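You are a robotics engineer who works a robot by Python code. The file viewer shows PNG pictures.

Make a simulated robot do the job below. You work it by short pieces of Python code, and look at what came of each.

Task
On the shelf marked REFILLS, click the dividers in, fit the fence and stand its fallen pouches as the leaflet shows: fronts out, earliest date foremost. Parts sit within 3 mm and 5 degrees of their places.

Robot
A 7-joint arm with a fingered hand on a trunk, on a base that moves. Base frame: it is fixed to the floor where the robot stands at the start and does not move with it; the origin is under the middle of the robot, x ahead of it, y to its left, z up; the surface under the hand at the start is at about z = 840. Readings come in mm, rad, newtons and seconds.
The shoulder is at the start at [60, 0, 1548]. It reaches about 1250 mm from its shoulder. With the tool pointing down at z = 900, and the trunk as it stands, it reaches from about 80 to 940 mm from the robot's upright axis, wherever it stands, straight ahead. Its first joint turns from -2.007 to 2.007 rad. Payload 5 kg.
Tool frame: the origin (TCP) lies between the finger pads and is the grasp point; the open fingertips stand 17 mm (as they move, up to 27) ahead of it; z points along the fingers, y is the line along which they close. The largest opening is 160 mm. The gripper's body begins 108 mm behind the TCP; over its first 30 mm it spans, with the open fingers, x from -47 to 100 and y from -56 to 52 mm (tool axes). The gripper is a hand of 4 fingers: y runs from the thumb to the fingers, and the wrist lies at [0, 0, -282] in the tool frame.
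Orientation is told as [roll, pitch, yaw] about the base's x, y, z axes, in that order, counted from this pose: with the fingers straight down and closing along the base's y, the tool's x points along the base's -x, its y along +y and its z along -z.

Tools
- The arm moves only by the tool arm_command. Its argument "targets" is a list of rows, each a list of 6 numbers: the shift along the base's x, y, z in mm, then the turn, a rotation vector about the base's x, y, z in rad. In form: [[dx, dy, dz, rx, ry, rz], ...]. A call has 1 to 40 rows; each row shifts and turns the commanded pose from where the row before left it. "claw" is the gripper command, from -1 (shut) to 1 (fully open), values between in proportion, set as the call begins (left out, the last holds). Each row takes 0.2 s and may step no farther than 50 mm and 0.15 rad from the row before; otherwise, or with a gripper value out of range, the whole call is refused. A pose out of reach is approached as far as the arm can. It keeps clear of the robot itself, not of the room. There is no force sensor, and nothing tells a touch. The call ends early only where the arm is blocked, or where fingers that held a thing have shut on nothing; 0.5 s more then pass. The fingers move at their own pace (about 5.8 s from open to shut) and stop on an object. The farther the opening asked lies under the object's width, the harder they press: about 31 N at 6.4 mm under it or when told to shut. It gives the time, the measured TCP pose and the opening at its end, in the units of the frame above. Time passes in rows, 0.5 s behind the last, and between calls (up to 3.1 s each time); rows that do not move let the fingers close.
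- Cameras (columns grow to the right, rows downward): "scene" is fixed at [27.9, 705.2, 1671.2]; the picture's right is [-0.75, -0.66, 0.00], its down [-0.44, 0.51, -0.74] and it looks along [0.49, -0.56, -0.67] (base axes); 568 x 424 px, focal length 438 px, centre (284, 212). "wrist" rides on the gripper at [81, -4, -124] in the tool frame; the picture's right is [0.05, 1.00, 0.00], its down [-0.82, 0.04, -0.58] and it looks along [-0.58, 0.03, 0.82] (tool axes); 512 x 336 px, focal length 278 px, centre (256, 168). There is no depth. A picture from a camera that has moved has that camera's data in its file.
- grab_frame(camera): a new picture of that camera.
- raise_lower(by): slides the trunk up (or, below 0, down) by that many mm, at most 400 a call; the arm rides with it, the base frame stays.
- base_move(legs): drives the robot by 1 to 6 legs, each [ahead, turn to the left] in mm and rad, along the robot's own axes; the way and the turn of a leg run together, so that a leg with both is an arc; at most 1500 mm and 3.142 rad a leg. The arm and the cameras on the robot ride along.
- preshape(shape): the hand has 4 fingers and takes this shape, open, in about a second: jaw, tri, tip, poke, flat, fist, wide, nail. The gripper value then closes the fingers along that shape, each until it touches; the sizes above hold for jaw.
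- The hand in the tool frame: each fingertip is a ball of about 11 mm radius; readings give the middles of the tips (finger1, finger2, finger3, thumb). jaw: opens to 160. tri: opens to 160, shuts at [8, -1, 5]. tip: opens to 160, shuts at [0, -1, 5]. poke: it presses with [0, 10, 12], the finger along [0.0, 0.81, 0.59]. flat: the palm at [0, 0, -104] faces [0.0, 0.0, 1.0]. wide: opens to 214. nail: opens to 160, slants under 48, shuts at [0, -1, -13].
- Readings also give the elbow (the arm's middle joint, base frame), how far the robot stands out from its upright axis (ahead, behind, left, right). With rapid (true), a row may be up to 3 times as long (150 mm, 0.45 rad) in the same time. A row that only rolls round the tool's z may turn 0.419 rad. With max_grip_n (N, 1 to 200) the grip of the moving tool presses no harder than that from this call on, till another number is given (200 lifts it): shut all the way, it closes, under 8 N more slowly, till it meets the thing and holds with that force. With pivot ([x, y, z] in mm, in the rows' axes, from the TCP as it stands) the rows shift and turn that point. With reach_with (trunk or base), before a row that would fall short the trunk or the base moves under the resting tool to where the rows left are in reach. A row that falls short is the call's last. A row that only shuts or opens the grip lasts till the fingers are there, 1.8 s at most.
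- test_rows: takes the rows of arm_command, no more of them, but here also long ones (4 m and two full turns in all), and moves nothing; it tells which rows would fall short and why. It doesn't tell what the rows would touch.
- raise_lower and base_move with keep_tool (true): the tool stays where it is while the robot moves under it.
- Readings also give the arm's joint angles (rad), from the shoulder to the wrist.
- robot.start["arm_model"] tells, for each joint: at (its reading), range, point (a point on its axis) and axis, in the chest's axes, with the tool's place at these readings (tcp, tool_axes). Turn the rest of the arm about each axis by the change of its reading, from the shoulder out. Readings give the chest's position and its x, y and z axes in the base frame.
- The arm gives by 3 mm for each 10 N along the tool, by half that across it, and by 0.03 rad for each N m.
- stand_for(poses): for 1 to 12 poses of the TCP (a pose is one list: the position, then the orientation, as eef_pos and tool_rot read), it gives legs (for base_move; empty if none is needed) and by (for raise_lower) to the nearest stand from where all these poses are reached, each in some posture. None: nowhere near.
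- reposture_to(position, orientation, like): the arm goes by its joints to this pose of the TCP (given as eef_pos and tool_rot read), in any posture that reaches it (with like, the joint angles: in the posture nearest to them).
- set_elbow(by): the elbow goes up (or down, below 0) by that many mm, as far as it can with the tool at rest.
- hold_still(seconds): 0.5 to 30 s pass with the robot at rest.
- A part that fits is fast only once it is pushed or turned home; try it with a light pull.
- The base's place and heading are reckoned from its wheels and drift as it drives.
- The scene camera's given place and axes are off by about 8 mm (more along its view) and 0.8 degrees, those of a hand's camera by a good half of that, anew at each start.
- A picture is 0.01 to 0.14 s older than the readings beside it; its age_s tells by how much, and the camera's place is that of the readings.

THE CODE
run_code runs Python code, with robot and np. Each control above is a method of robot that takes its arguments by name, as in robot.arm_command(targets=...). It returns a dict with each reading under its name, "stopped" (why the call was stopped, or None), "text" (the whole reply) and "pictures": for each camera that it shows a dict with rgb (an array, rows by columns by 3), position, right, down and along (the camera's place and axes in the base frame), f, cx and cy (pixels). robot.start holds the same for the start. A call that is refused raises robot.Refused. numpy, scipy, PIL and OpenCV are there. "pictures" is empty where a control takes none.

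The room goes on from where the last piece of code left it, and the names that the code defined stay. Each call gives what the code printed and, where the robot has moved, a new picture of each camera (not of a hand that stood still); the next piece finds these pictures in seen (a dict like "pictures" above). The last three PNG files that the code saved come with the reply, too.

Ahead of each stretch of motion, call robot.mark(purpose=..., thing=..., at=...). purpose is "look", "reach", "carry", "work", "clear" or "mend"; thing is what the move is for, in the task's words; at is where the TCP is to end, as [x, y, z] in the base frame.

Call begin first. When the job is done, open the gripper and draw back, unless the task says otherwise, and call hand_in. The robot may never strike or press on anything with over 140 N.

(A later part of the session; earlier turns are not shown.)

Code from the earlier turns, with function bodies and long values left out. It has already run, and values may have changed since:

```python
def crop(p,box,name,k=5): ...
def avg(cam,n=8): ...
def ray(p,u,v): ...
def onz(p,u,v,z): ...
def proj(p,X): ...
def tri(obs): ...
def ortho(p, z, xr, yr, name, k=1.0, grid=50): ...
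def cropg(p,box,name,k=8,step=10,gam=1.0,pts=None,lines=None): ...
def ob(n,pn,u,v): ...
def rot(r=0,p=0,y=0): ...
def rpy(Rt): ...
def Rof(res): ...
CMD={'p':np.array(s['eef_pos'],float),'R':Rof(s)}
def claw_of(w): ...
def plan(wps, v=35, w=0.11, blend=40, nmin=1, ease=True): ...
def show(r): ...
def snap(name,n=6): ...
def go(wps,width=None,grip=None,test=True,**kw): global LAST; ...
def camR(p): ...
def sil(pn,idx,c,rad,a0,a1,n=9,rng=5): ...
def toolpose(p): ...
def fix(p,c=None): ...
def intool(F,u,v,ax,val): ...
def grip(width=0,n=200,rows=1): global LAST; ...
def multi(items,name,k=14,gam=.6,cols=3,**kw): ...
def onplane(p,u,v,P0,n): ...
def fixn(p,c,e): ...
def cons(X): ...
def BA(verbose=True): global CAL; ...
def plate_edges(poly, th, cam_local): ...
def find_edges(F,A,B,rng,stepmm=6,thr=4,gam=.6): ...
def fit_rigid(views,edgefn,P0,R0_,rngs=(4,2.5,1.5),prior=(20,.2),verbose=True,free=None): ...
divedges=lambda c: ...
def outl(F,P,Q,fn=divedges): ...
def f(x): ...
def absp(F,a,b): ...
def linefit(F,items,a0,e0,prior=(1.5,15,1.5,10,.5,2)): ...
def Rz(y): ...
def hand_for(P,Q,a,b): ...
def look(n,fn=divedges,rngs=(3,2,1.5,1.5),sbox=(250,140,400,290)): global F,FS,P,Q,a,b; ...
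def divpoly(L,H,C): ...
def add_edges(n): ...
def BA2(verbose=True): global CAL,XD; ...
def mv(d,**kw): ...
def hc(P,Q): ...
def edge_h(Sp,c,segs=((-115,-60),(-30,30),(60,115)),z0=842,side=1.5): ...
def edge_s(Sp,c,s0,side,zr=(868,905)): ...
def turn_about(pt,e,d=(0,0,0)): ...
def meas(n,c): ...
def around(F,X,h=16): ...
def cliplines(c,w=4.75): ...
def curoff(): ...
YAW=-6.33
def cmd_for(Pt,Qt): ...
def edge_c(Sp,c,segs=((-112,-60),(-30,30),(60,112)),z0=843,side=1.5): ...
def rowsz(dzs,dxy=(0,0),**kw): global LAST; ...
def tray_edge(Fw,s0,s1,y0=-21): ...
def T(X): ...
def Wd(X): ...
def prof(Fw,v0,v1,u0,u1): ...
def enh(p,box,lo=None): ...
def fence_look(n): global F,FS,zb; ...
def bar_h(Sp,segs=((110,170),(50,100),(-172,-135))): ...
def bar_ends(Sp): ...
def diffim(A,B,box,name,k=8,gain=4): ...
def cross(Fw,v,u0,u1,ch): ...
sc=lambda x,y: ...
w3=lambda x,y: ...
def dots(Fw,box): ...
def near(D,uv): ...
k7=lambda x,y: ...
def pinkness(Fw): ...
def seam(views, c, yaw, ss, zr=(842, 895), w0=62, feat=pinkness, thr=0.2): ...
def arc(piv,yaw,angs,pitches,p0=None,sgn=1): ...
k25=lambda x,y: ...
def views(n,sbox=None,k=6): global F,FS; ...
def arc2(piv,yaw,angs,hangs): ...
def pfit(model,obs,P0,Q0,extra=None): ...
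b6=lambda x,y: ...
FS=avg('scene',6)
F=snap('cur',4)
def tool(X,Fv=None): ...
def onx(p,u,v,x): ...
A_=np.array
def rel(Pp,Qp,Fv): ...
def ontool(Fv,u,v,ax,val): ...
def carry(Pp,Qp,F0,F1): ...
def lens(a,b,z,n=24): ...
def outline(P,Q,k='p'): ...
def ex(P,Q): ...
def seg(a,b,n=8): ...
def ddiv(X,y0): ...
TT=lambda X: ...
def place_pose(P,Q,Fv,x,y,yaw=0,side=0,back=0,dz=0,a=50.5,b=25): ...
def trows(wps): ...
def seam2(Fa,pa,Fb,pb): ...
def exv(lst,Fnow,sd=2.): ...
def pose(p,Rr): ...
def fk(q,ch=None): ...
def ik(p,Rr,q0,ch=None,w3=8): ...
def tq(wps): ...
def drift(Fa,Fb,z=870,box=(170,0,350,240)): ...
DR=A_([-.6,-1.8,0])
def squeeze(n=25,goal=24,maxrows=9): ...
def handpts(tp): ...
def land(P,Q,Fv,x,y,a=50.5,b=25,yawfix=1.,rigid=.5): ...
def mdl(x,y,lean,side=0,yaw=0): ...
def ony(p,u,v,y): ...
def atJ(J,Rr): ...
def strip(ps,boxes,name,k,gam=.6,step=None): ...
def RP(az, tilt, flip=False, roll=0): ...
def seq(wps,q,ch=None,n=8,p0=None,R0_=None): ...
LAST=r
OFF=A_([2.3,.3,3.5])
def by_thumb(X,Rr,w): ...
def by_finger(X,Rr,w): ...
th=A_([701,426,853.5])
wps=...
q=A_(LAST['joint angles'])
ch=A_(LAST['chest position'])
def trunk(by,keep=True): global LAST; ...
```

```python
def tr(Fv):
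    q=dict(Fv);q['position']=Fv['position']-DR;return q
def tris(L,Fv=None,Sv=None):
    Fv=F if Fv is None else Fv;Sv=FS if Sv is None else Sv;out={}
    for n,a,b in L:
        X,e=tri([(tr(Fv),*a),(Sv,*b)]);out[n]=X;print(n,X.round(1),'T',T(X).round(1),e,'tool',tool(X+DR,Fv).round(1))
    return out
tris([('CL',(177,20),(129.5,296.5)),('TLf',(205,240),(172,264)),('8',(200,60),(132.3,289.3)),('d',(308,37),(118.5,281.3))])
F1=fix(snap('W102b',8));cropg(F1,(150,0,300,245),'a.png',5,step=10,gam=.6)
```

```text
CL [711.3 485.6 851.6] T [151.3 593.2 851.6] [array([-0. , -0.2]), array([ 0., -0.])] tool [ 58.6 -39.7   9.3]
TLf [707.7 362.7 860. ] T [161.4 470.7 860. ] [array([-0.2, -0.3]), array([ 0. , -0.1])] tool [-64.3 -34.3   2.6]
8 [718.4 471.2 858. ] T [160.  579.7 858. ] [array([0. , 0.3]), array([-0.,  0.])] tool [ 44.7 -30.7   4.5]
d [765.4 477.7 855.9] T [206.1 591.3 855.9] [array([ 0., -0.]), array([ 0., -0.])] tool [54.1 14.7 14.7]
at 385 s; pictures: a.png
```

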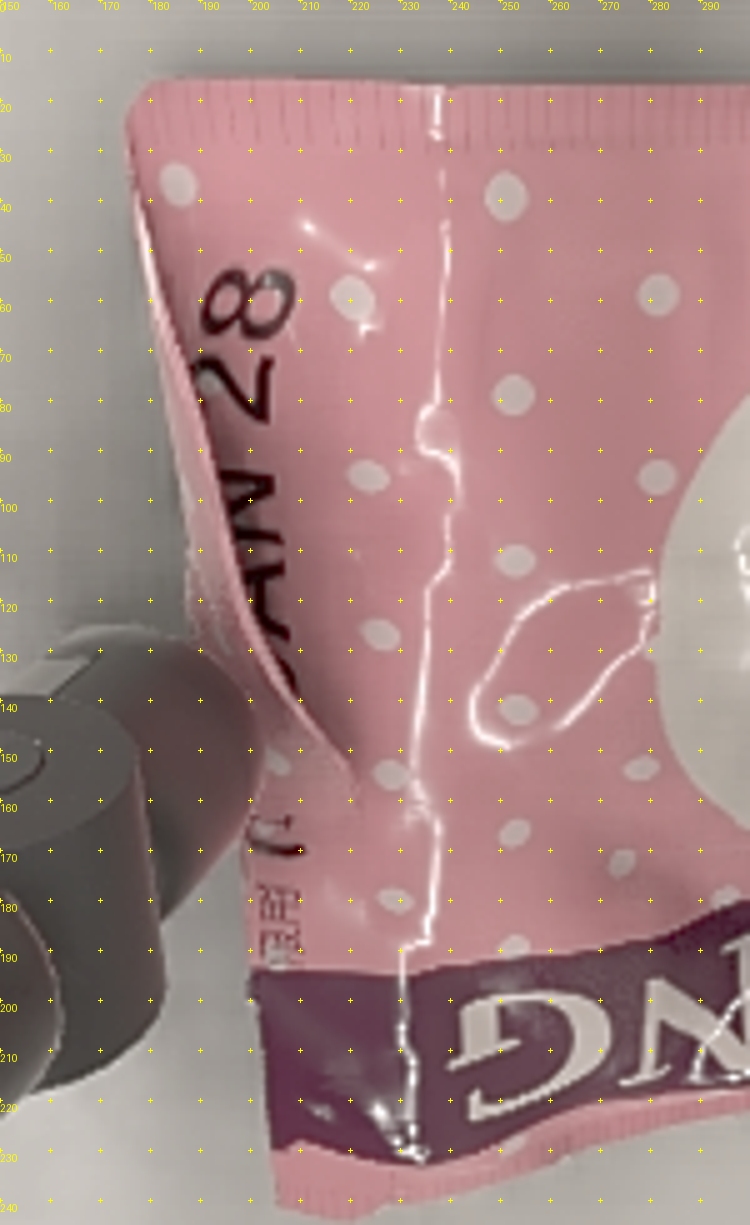

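```python
p1=CMD['p']+Rz(-3.5).apply([26,0,-5])
robot.mark(purpose='reach',thing='pink pouch 09 JAN 28',at=[float(x) for x in p1])
go([(CMD['p']+Rz(-3.5).apply([4,0,-2.5]),None),(p1,None)],width=0,grip=25,v=2.6,ease=False,blend=1)
views('103',sbox=(80,200,220,320),k=8)
print(F['tips']);print(F['tcp']+F['R'].apply(F['tips']))
```

```text
t 387.2 pos [772.0, 421.9, 865.8] rpy [  9.91  -0.29 -93.56] w 60.4 stop None
   cmd [772.27 420.8  862.77] [  9.    0.  -93.5] q [-0.347, 1.878, 0.798, 0.449, 2.007, -0.866, -2.244] elbow [406.4, 186.7, 1379.5] chest [-83.1, -0.8, 1560.3]
tcp [770.82 422.53 865.37] [217.49 537.1  865.37] sd 3.221496645617504
[[ 29.8  39.1   6.2]
 [  0.1  41.    5.5]
 [-30.1  40.9   5.7]
 [ -1.  -42.7   3.5]]
[[812.18 449.82 865.81]
 [812.08 420.07 866.99]
 [810.15 389.94 866.94]
 [729.37 424.04 854.6 ]]
at 387 s; pictures: scene, wrist, b.png, a.png
```

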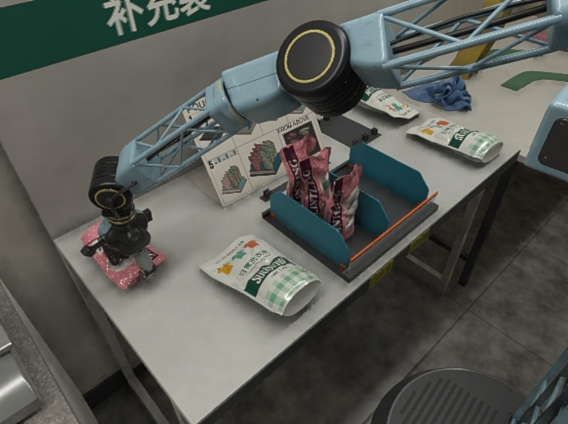

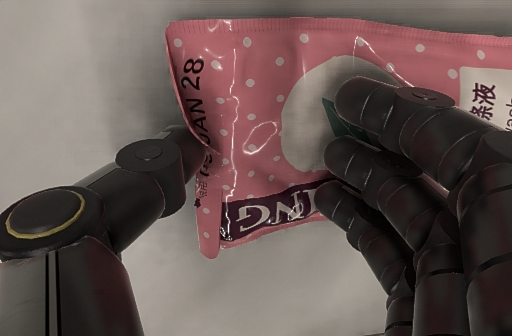

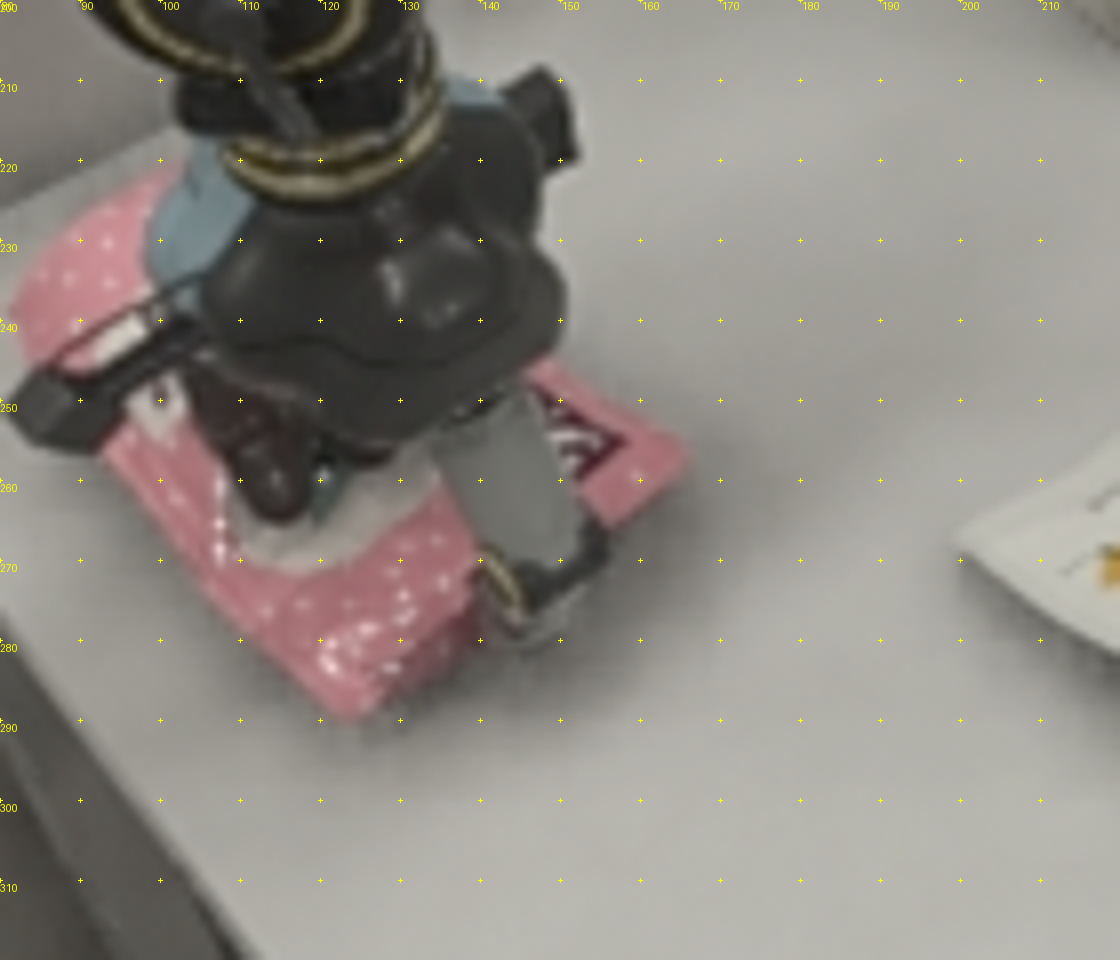

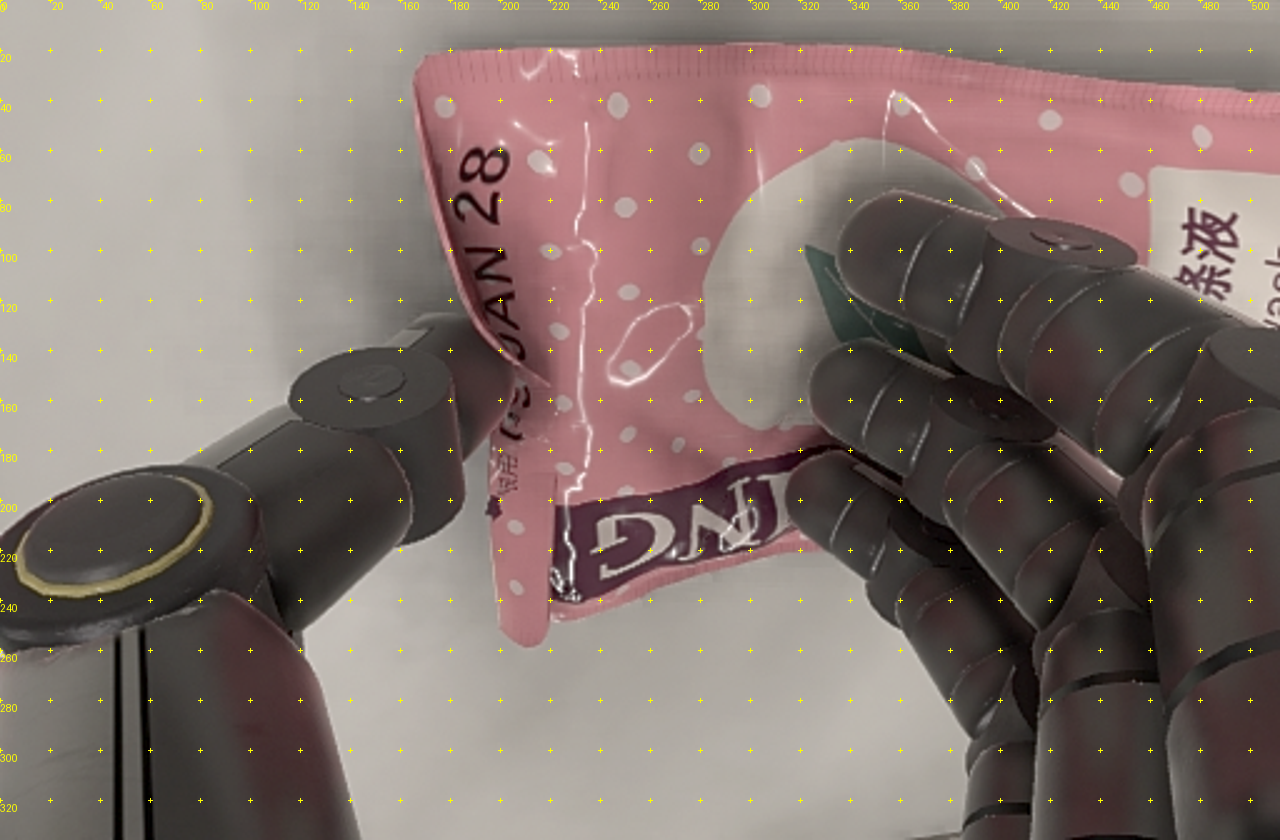

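```python
r=robot.grab_frame(camera='wrist');print(r.get('gripper_width'),r.get('time_s'))
views('103b',sbox=(80,200,220,320),k=8)
tris([('CL',(168,25),(123.5,290)),('TLf',(210,258),(166.5,257)),('8',(194,65),(126.5,283.3))])
F1=fix(snap('W103c',8));cropg(F1,(150,0,300,265),'a.png',5,step=10,gam=.6)
```

```text
None None
tcp [770.82 422.53 865.37] [217.49 537.1  865.37] sd 1.5837960525994097
CL [734.5 484.6 855.7] T [174.5 594.8 855.7] [array([-0. , -0.8]), array([ 0.1, -0.1])] tool [ 57.9 -41.6   2.3]
TLf [734.9 357.  864.8] T [189.1 468.1 864.8] [array([-2.5, -3.5]), array([-0. , -1.1])] tool [-69.4 -31.9  -4.6]
8 [742.2 470.1 859.9] T [183.8 581.3 859.9] [array([0. , 0.1]), array([-0.,  0.])] tool [ 43.9 -32.4  -0.3]
at 387 s; pictures: b.png, a.png
```

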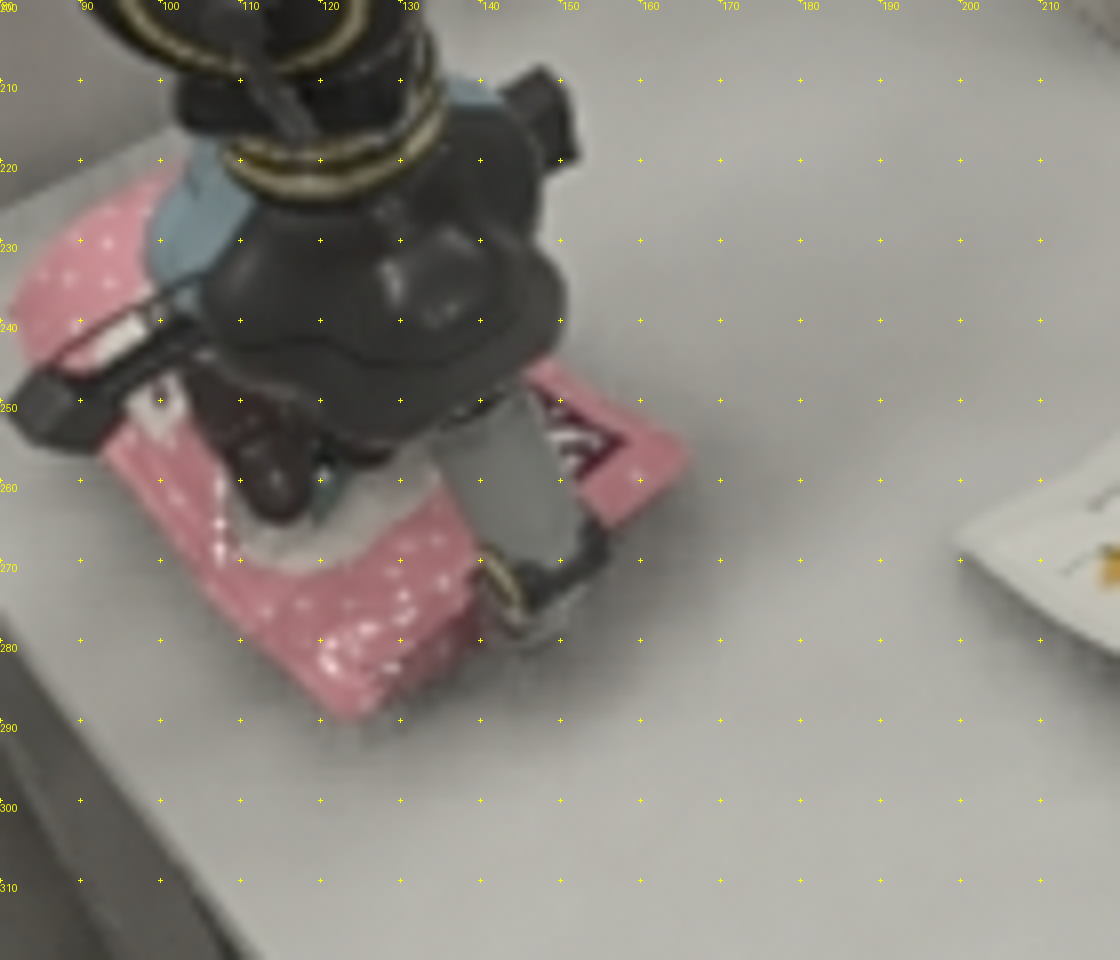

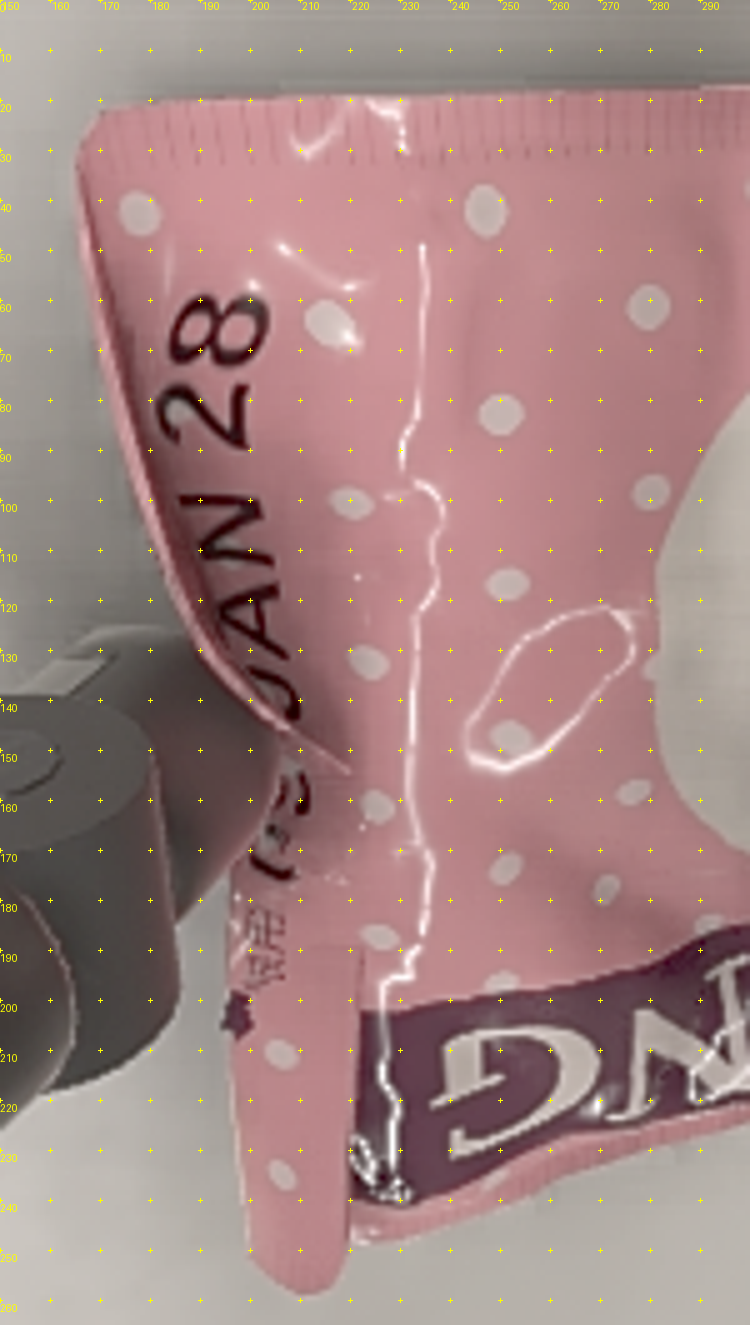

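```python
go([(CMD['p']+[0,0,-2],None)],width=0,grip=200,nmin=6,ease=False)
print(LAST['fingertips'])
views('104',sbox=(70,200,210,320),k=8)
print(F['tips']);print(F['tcp']+F['R'].apply(F['tips']))
```

```text
t 389.3 pos [772.1, 421.3, 865.4] rpy [  9.91  -0.29 -93.56] w 59.6 stop None
   cmd [772.27 420.8  860.77] [  9.    0.  -93.5] q [-0.349, 1.88, 0.801, 0.44, 2.009, -0.869, -2.253] elbow [406.0, 190.4, 1377.5] chest [-83.7, -1.9, 1558.3]
[[29.7, 41.5, 7.4], [0.2, 41.3, 7.1], [-30.1, 40.9, 5.7], [-1.0, -42.7, 3.5]]
tcp [771.33 422.86 866.49] [217.96 537.48 866.49] sd 4.409124332809649
[[ 29.7  41.5   7.4]
 [  0.2  41.3   7.1]
 [-30.1  40.9   5.7]
 [ -1.  -42.7   3.5]]
[[815.23 449.9  866.11]
 [813.17 420.48 866.58]
 [810.67 390.28 868.1 ]
 [729.88 424.34 855.72]]
at 389 s; pictures: scene, wrist, b.png, a.png
```

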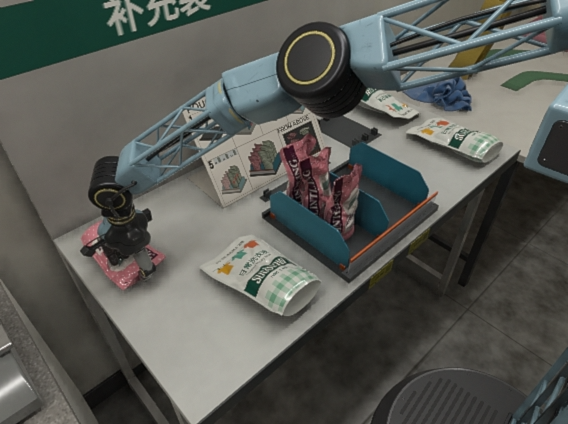

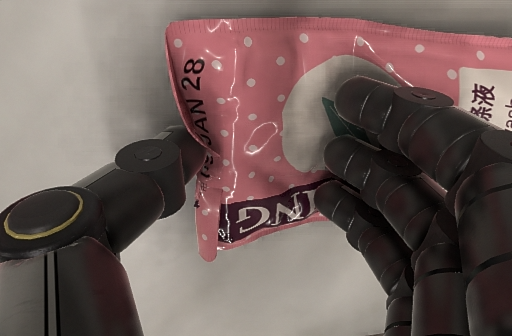

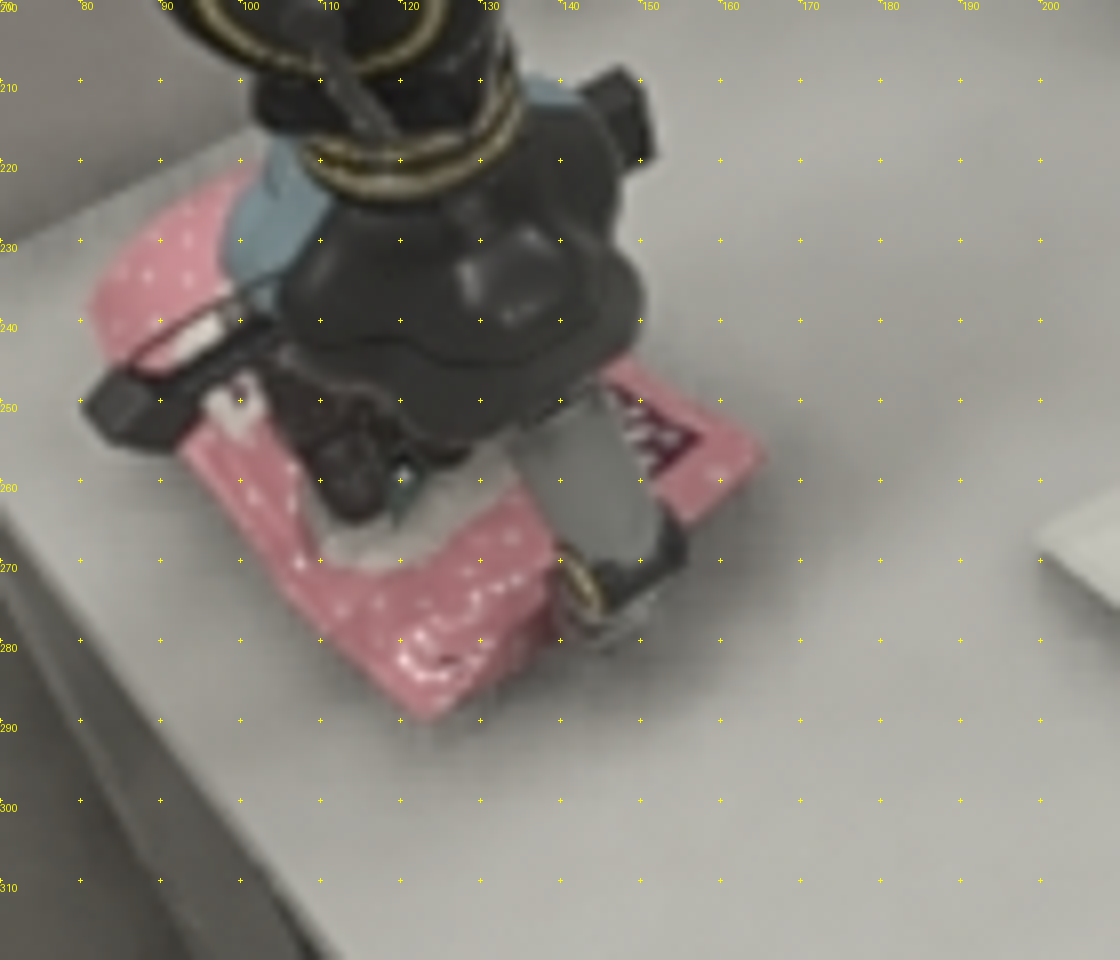

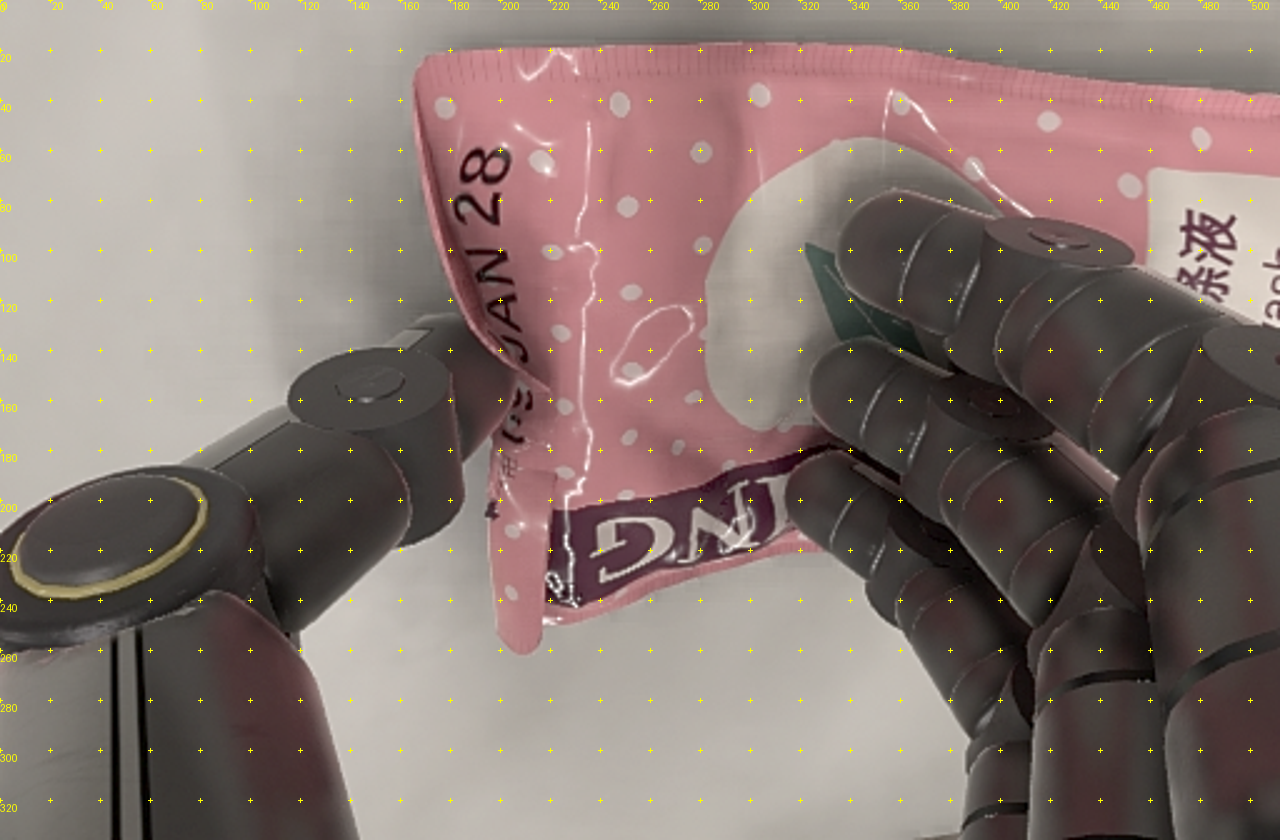

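```python
go([(CMD['p']+[0,0,5],None)],width=0,grip=200,nmin=3,ease=False)
squeeze(n=200,goal=24,maxrows=3)
views('105',sbox=(70,200,210,320),k=8)
print(F['tips']);print(F['tcp']+F['R'].apply(F['tips']))
```

```text
t 390.4 pos [772.6, 422.5, 867.2] rpy [ 10.14  -0.4  -93.62] w 59.6 stop None
   cmd [772.27 420.8  865.77] [  9.    0.  -93.5] q [-0.34, 1.868, 0.792, 0.468, 2.0, -0.86, -2.231] elbow [409.8, 186.6, 1383.1] chest [-83.0, -1.6, 1558.2]
391.0 60.1 [ 40.8  39.8  40.9 -42.7]
391.6 60.1 [ 40.8  40.5  40.9 -42.2]
391.9 59.9 [ 40.5  40.5  40.9 -42.2]
tcp [773.11 422.75 866.56] [219.74 537.57 866.56] sd 2.705782852311204
[[ 29.6  40.5   7.1]
 [ -0.8  40.5   6. ]
 [-30.1  40.9   5.7]
 [  0.  -42.2   4. ]]
[[815.96 449.78 866.48]
 [813.91 419.46 867.79]
 [812.45 390.2  868.38]
 [732.34 425.17 855.19]]
at 392 s; pictures: scene, wrist, b.png, a.png
```

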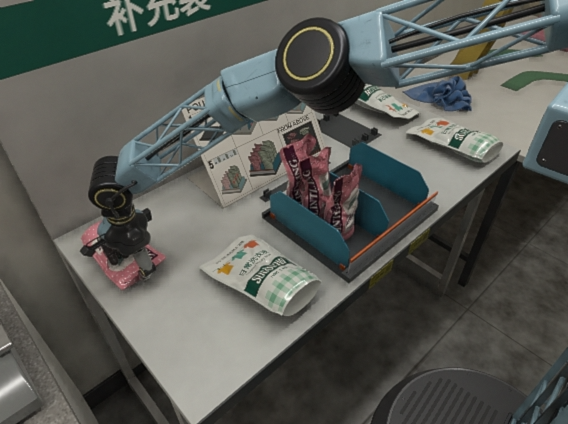

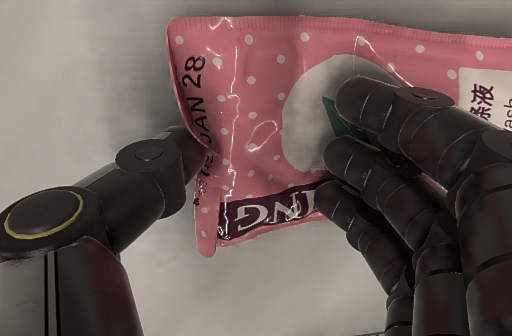

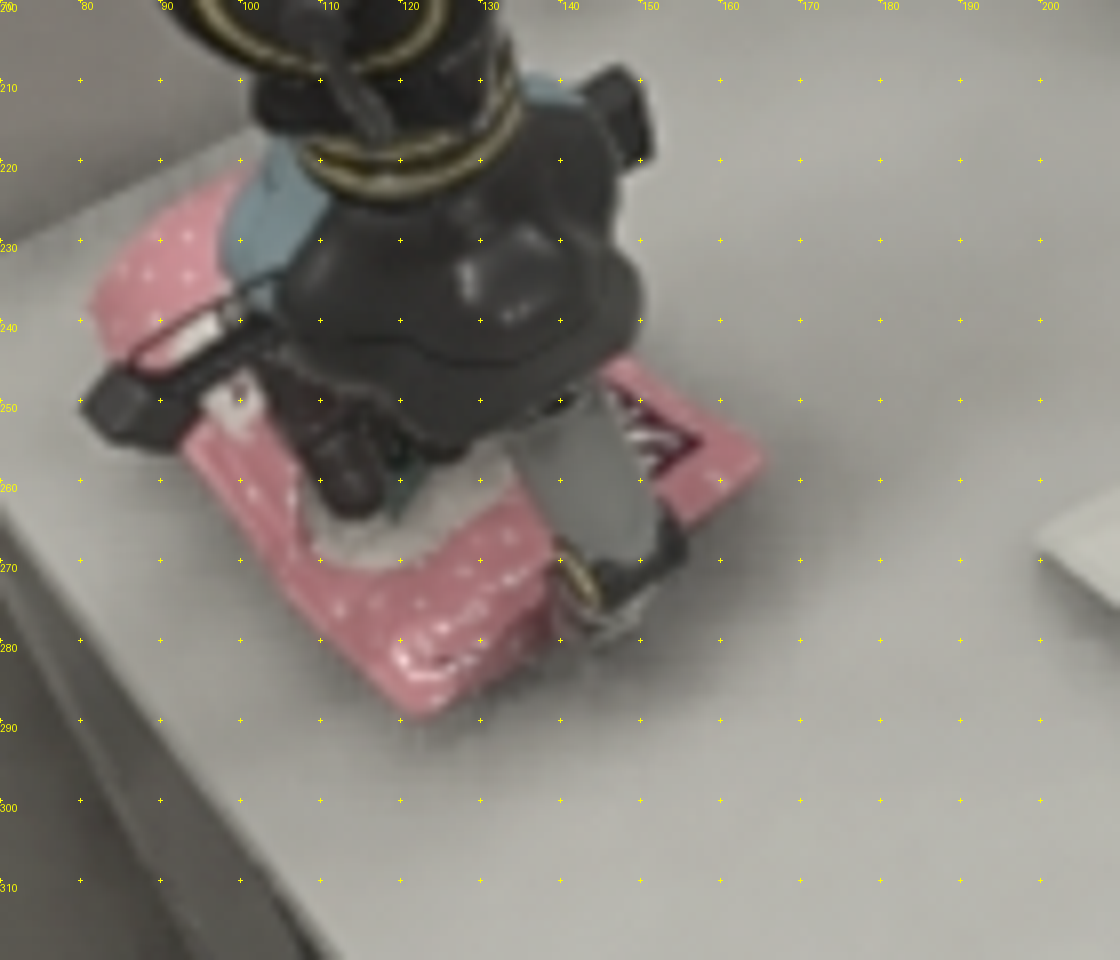

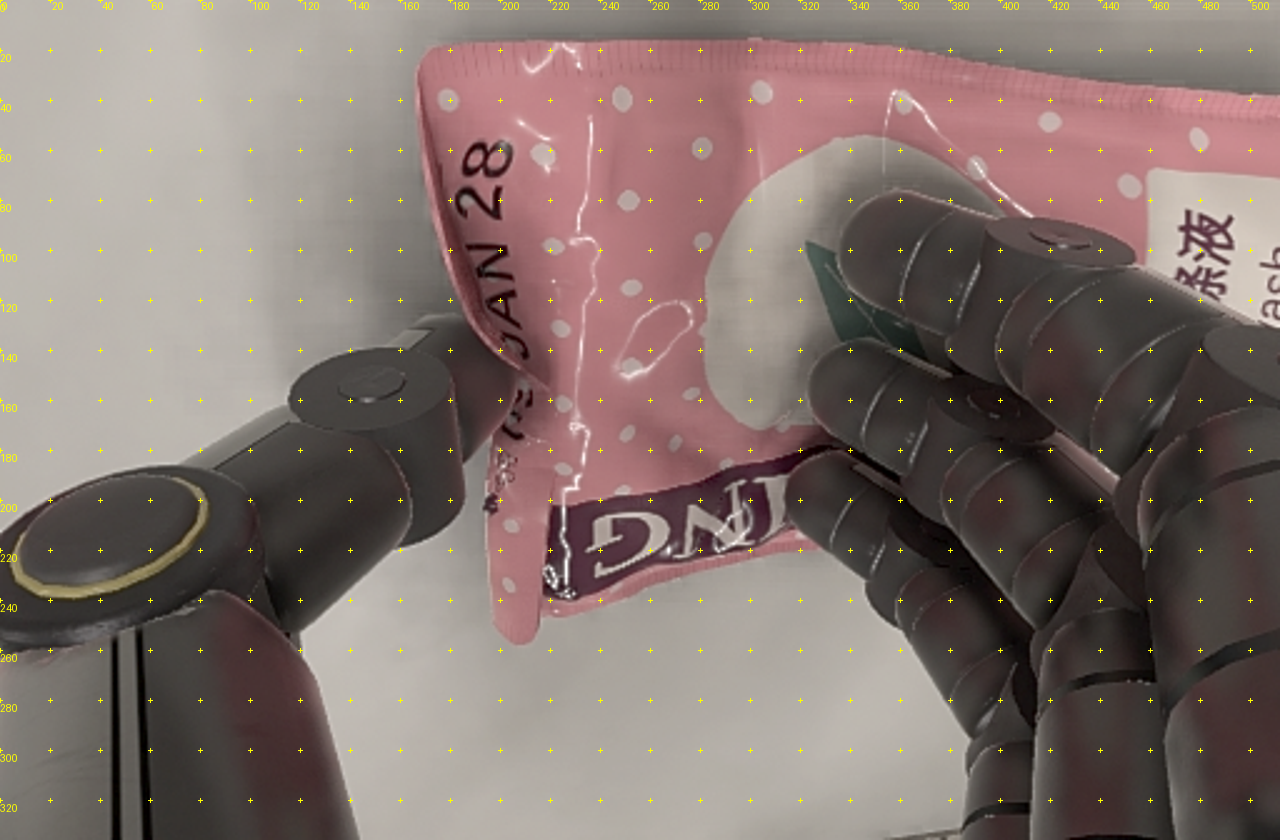

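```python
fc=CMD['p']+CMD['R'].apply([0,40.5,6]);print(fc)
Rn=RP(-3.5,-2)
p1=fc+Rz(-3.5).apply([-62,0,-12])-Rn.apply([0,40.5,6])
robot.mark(purpose='mend',thing='pink pouch 09 JAN 28',at=[float(x) for x in p1])
go([(CMD['p']+[-6,0,-6],None),(p1,Rn)],v=9,blend=4)
views('106',sbox=(80,200,220,320),k=8)
print(F['tips']);print(F['tcp']+F['R'].apply(F['tips']))
```

```text
[813.14 418.3  866.17]
t 394.3 pos [720.4, 422.6, 866.0] rpy [  0.52  -0.23 -93.33] w 58.6 stop None
   cmd [711.06 424.55 861.58] [ -2.    0.  -93.5] q [-0.297, 1.854, 0.855, 0.553, 2.053, -0.963, -2.274] elbow [419.4, 169.3, 1390.0] chest [-81.9, -1.7, 1559.2]
tcp [719.   424.68 864.14] [165.75 533.52 864.14] sd 3.060434756870006
[[ 29.8  37.9   6.5]
 [ -0.8  40.5   6. ]
 [-29.8  37.3   6.5]
 [  0.3 -43.3   4.2]]
[[758.66 452.15 857.88]
 [759.43 421.45 858.52]
 [754.52 392.69 858.1 ]
 [675.83 427.52 859.55]]
at 395 s; pictures: scene, wrist, b.png, a.png
```

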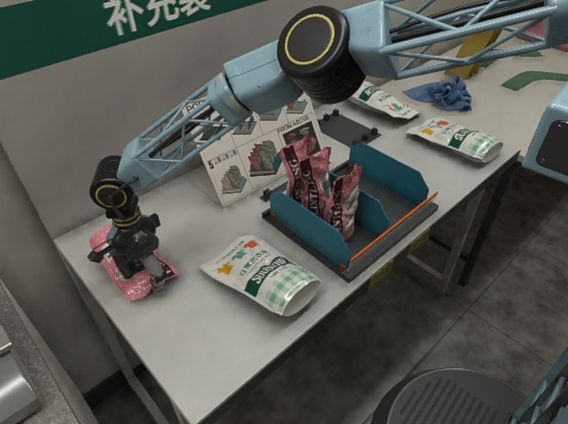

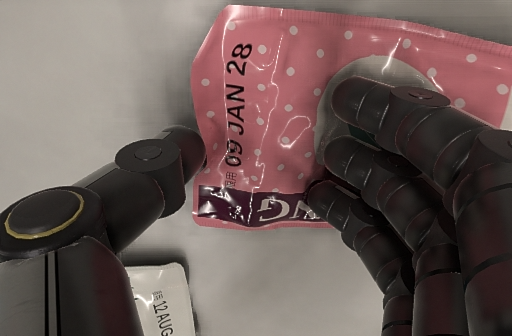

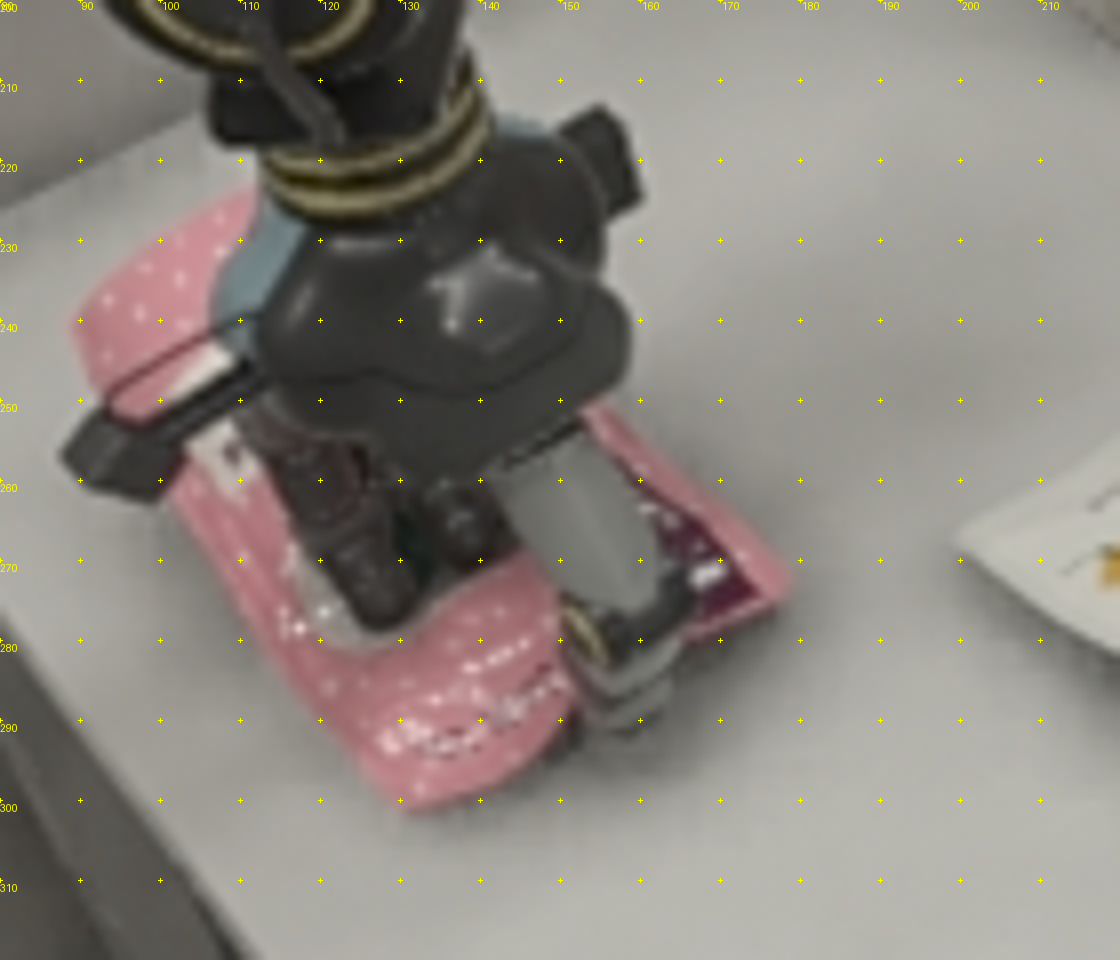

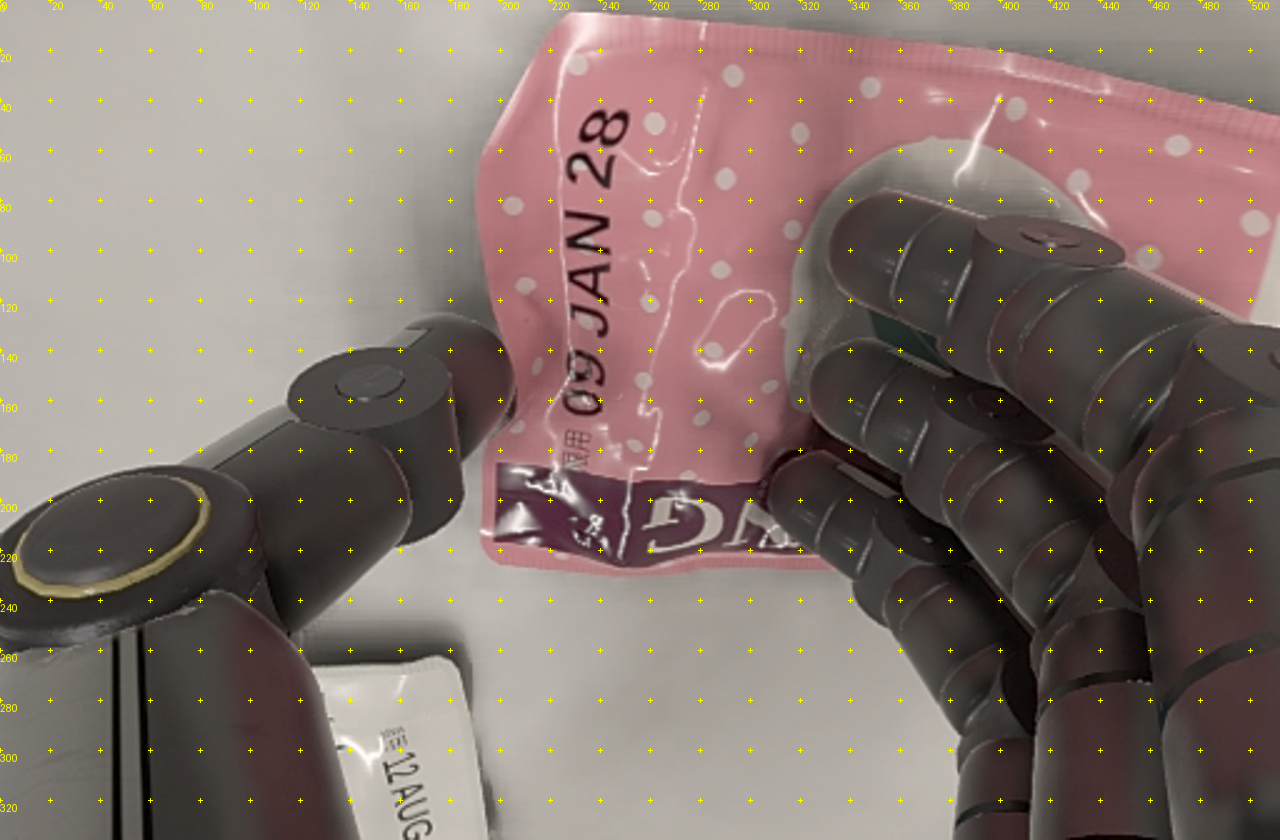

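```python
Rn=RP(-3.5,-2)
def by_f1(X,Rr,w): return A_(X,float)-Rr.apply([30,(w/2+10.3),6])+OFF
pa=by_f1([800,380,900],Rn,62);pb=by_f1([800,374,862],Rn,62)
print(pa,pb,tq([(CMD['p']+[8,0,45],Rn),(pa,Rn),(pb,Rn)]))
robot.mark(purpose='mend',thing='pink pouch 09 JAN 28',at=[float(x) for x in pb])
go([(CMD['p']+[8,0,10],None),(CMD['p']+[10,0,44],None),(pa,Rn)],width=63,v=14,blend=10)
views('107',sbox=(80,200,220,320),k=8)
print(F['tips']);print(F['tcp']+F['R'].apply(F['tips']))
```

```text
[759.48 352.86 910.94] [759.48 346.86 872.94] ok
t 397.3 pos [758.7, 352.1, 906.2] rpy [ -2.06  -0.11 -93.45] w 63.0 stop None
   cmd [759.48 352.86 910.94] [ -2.    0.  -93.5] q [-0.173, 1.784, 0.852, 0.628, 2.091, -1.016, -2.363] elbow [447.3, 115.1, 1428.2] chest [-80.9, -0.2, 1558.6]
tcp [757.14 352.53 906.75] [211.62 466.02 906.75] sd 1.2889659002537162
[[ 30.1  41.9   6. ]
 [  0.4  42.7   5.4]
 [-29.4  42.2   6.5]
 [ -0.4 -44.1   4.2]]
[[800.46 380.15 899.11]
 [799.58 350.46 899.84]
 [797.33 320.73 898.9 ]
 [712.97 354.66 904.11]]
at 397 s; pictures: scene, wrist, b.png, a.png
```

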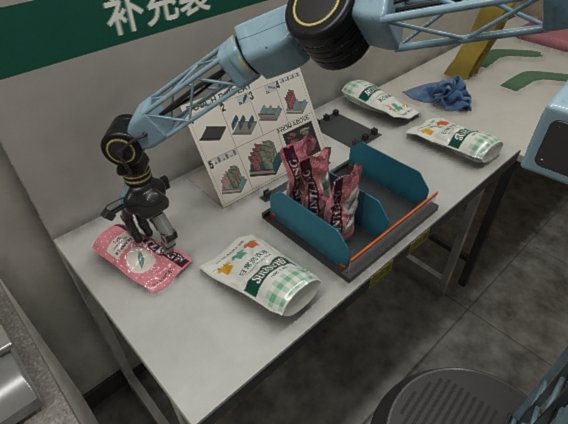

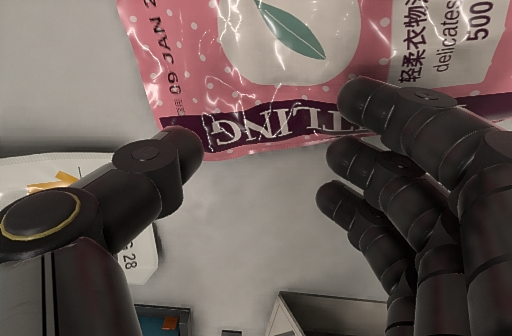

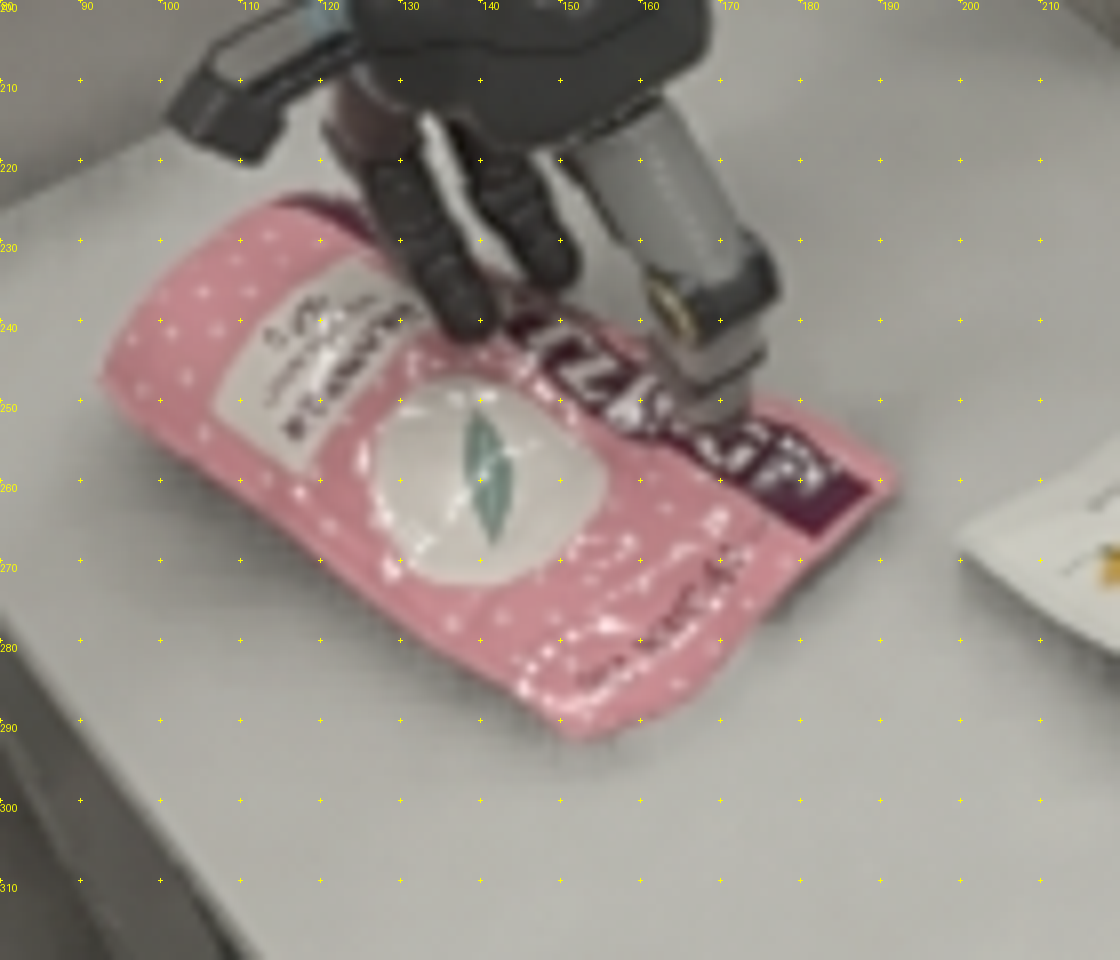

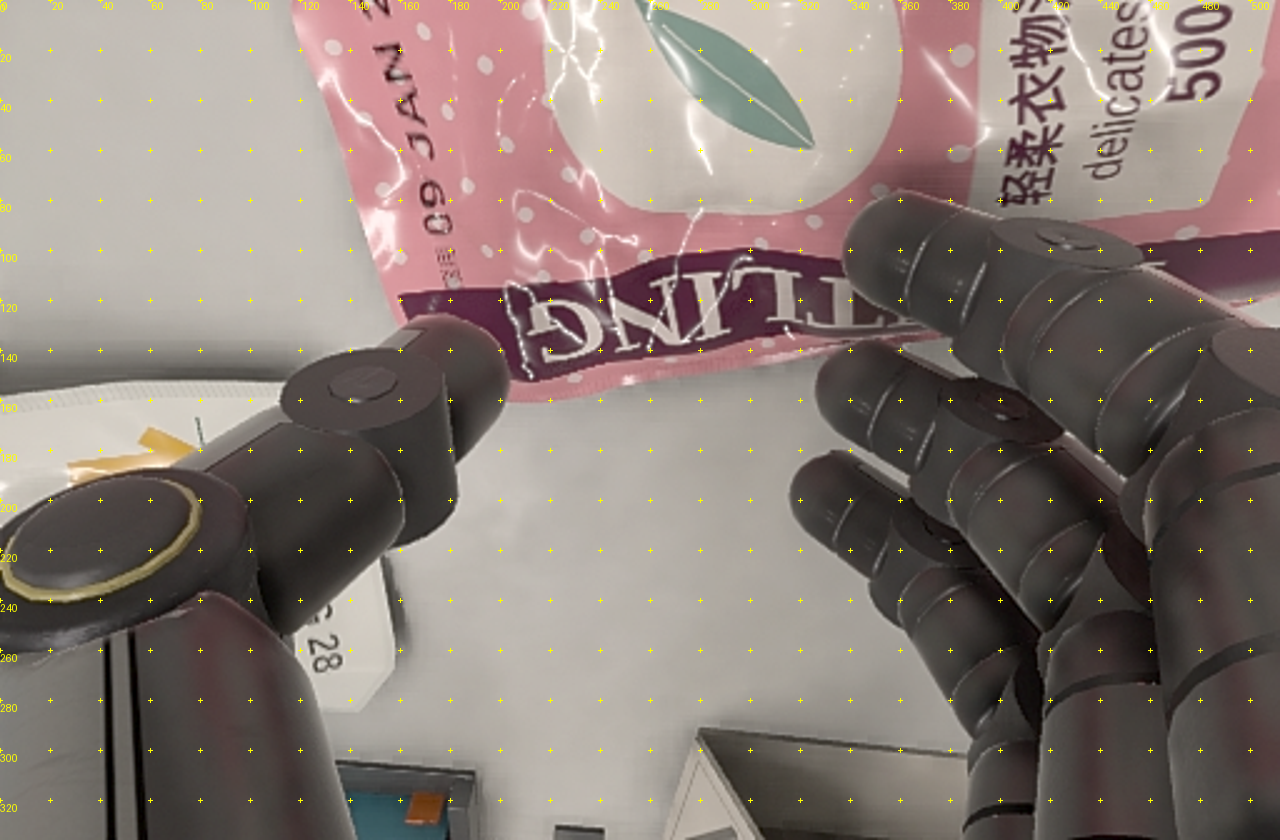

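```python
o=tris([('PR',(159,118),(182,267.3)),('leafb',(325,59.5),(139.3,250.5)),('leaft',(254,0),(141.7,268)),('labTL',(386,92),(137,240.5)),('labBL',(482,82),(125,232.3)),('N',(158,22),(161.5,278)),('zh',(178,105),(172.5,268))])
seam2(tr(F),[(210,160),(250,155),(290,148),(320,143),(380,133),(490,121)],FS,[(193,260),(181,250),(172,248),(158,241),(150,237),(141,234),(125,226),(118,224)])
for z in (846,850,860,870): print(z,onz(FS,193,260.5,z),onz(FS,151.5,292.5,z),onz(FS,92,247,z+15))
```

```text
PR [686.  350.9 852.9] T [141.1 456.6 852.9] [array([0. , 0.3]), array([-0.,  0.])] tool [ -7.3 -69.4  56.4]
leafb [785.5 396.3 882.3] T [235.  512.7 882.3] [array([ 0.3, -0.9]), array([ 0.1, -0.1])] tool [43.7 26.2 23.4]
leaft [750.9 419.6 863.3] T [198.  532.  863.3] [array([ 0.1, -0.6]), array([ 0.1, -0.1])] tool [65.  -9.  43.5]
labTL [818.6 380.  882.2] T [269.7 500.1 882.2] [array([ 0., -0.]), array([ 0., -0.])] tool [29.3 60.1 22.2]
labBL [855.8 387.9 893. ] T [305.8 512.  893. ] [array([-1.4,  1.8]), array([-0.3,  0.1])] tool [39.2 96.4 10.1]
N [697.2 406.6 853.5] T [146.  513.1 853.5] [array([-0.2,  4.1]), array([-0.7,  0.5])] tool [ 48.9 -61.6  55.2]
zh [701.5 364.6 854.9] T [155.  471.9 854.9] [array([-0.2, -5.1]), array([ 0.9, -1. ])] tool [  7.3 -54.8  53.8]
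(210, 160) [715.15 312.43 844.85] [-0. -0.]
(250, 155) [744.22 296.26 811.73] [0. 0.]
(290, 148) [786.63 265.72 747.9 ] [-0. -0.]
(320, 143) [836.77 230.91 675.27] [-0. -0.]
(380, 133) [823.66 353.91 877.41] [0. 0.]
(490, 121) [1279.03  146.15  419.62] [0. 0.]
846 [687.82 315.38 846.  ] [686.07 443.83 846.  ] [908.75 459.   861.  ]
850 [684.65 317.31 850.  ] [682.9  445.14 850.  ] [904.43 460.26 865.  ]
860 [676.72 322.15 860.  ] [675.   448.42 860.  ] [893.63 463.42 875.  ]
870 [668.79 326.98 870.  ] [667.09 451.7  870.  ] [882.84 466.57 885.  ]
at 397 s; pictures: none, as the robot has not moved
```

```python
pa=by_f1([816,361,890],Rn,63);pb=by_f1([816,359,864],Rn,63)
go([(pa,Rn),(pb,Rn)],v=10,blend=6)
views('108',sbox=(80,200,220,320),k=8)
print(F['tcp']+F['R'].apply(F['tips']))
```

```text
t 399.2 pos [776.9, 331.3, 874.5] rpy [ -1.32   0.46 -93.39] w 62.9 stop None
   cmd [774.98 331.89 874.96] [ -2.    0.  -93.5] q [-0.216, 1.887, 0.897, 0.408, 2.108, -1.038, -2.503] elbow [424.4, 132.7, 1376.7] chest [-82.0, -1.1, 1558.2]
tcp [777.23 331.28 874.  ] [233.92 447.11 874.  ] sd 3.9749272533860265
[[818.43 358.85 868.9 ]
 [819.77 329.34 867.74]
 [817.58 299.62 866.45]
 [733.1  333.37 870.7 ]]
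at 399 s; pictures: scene, wrist, b.png, a.png
```

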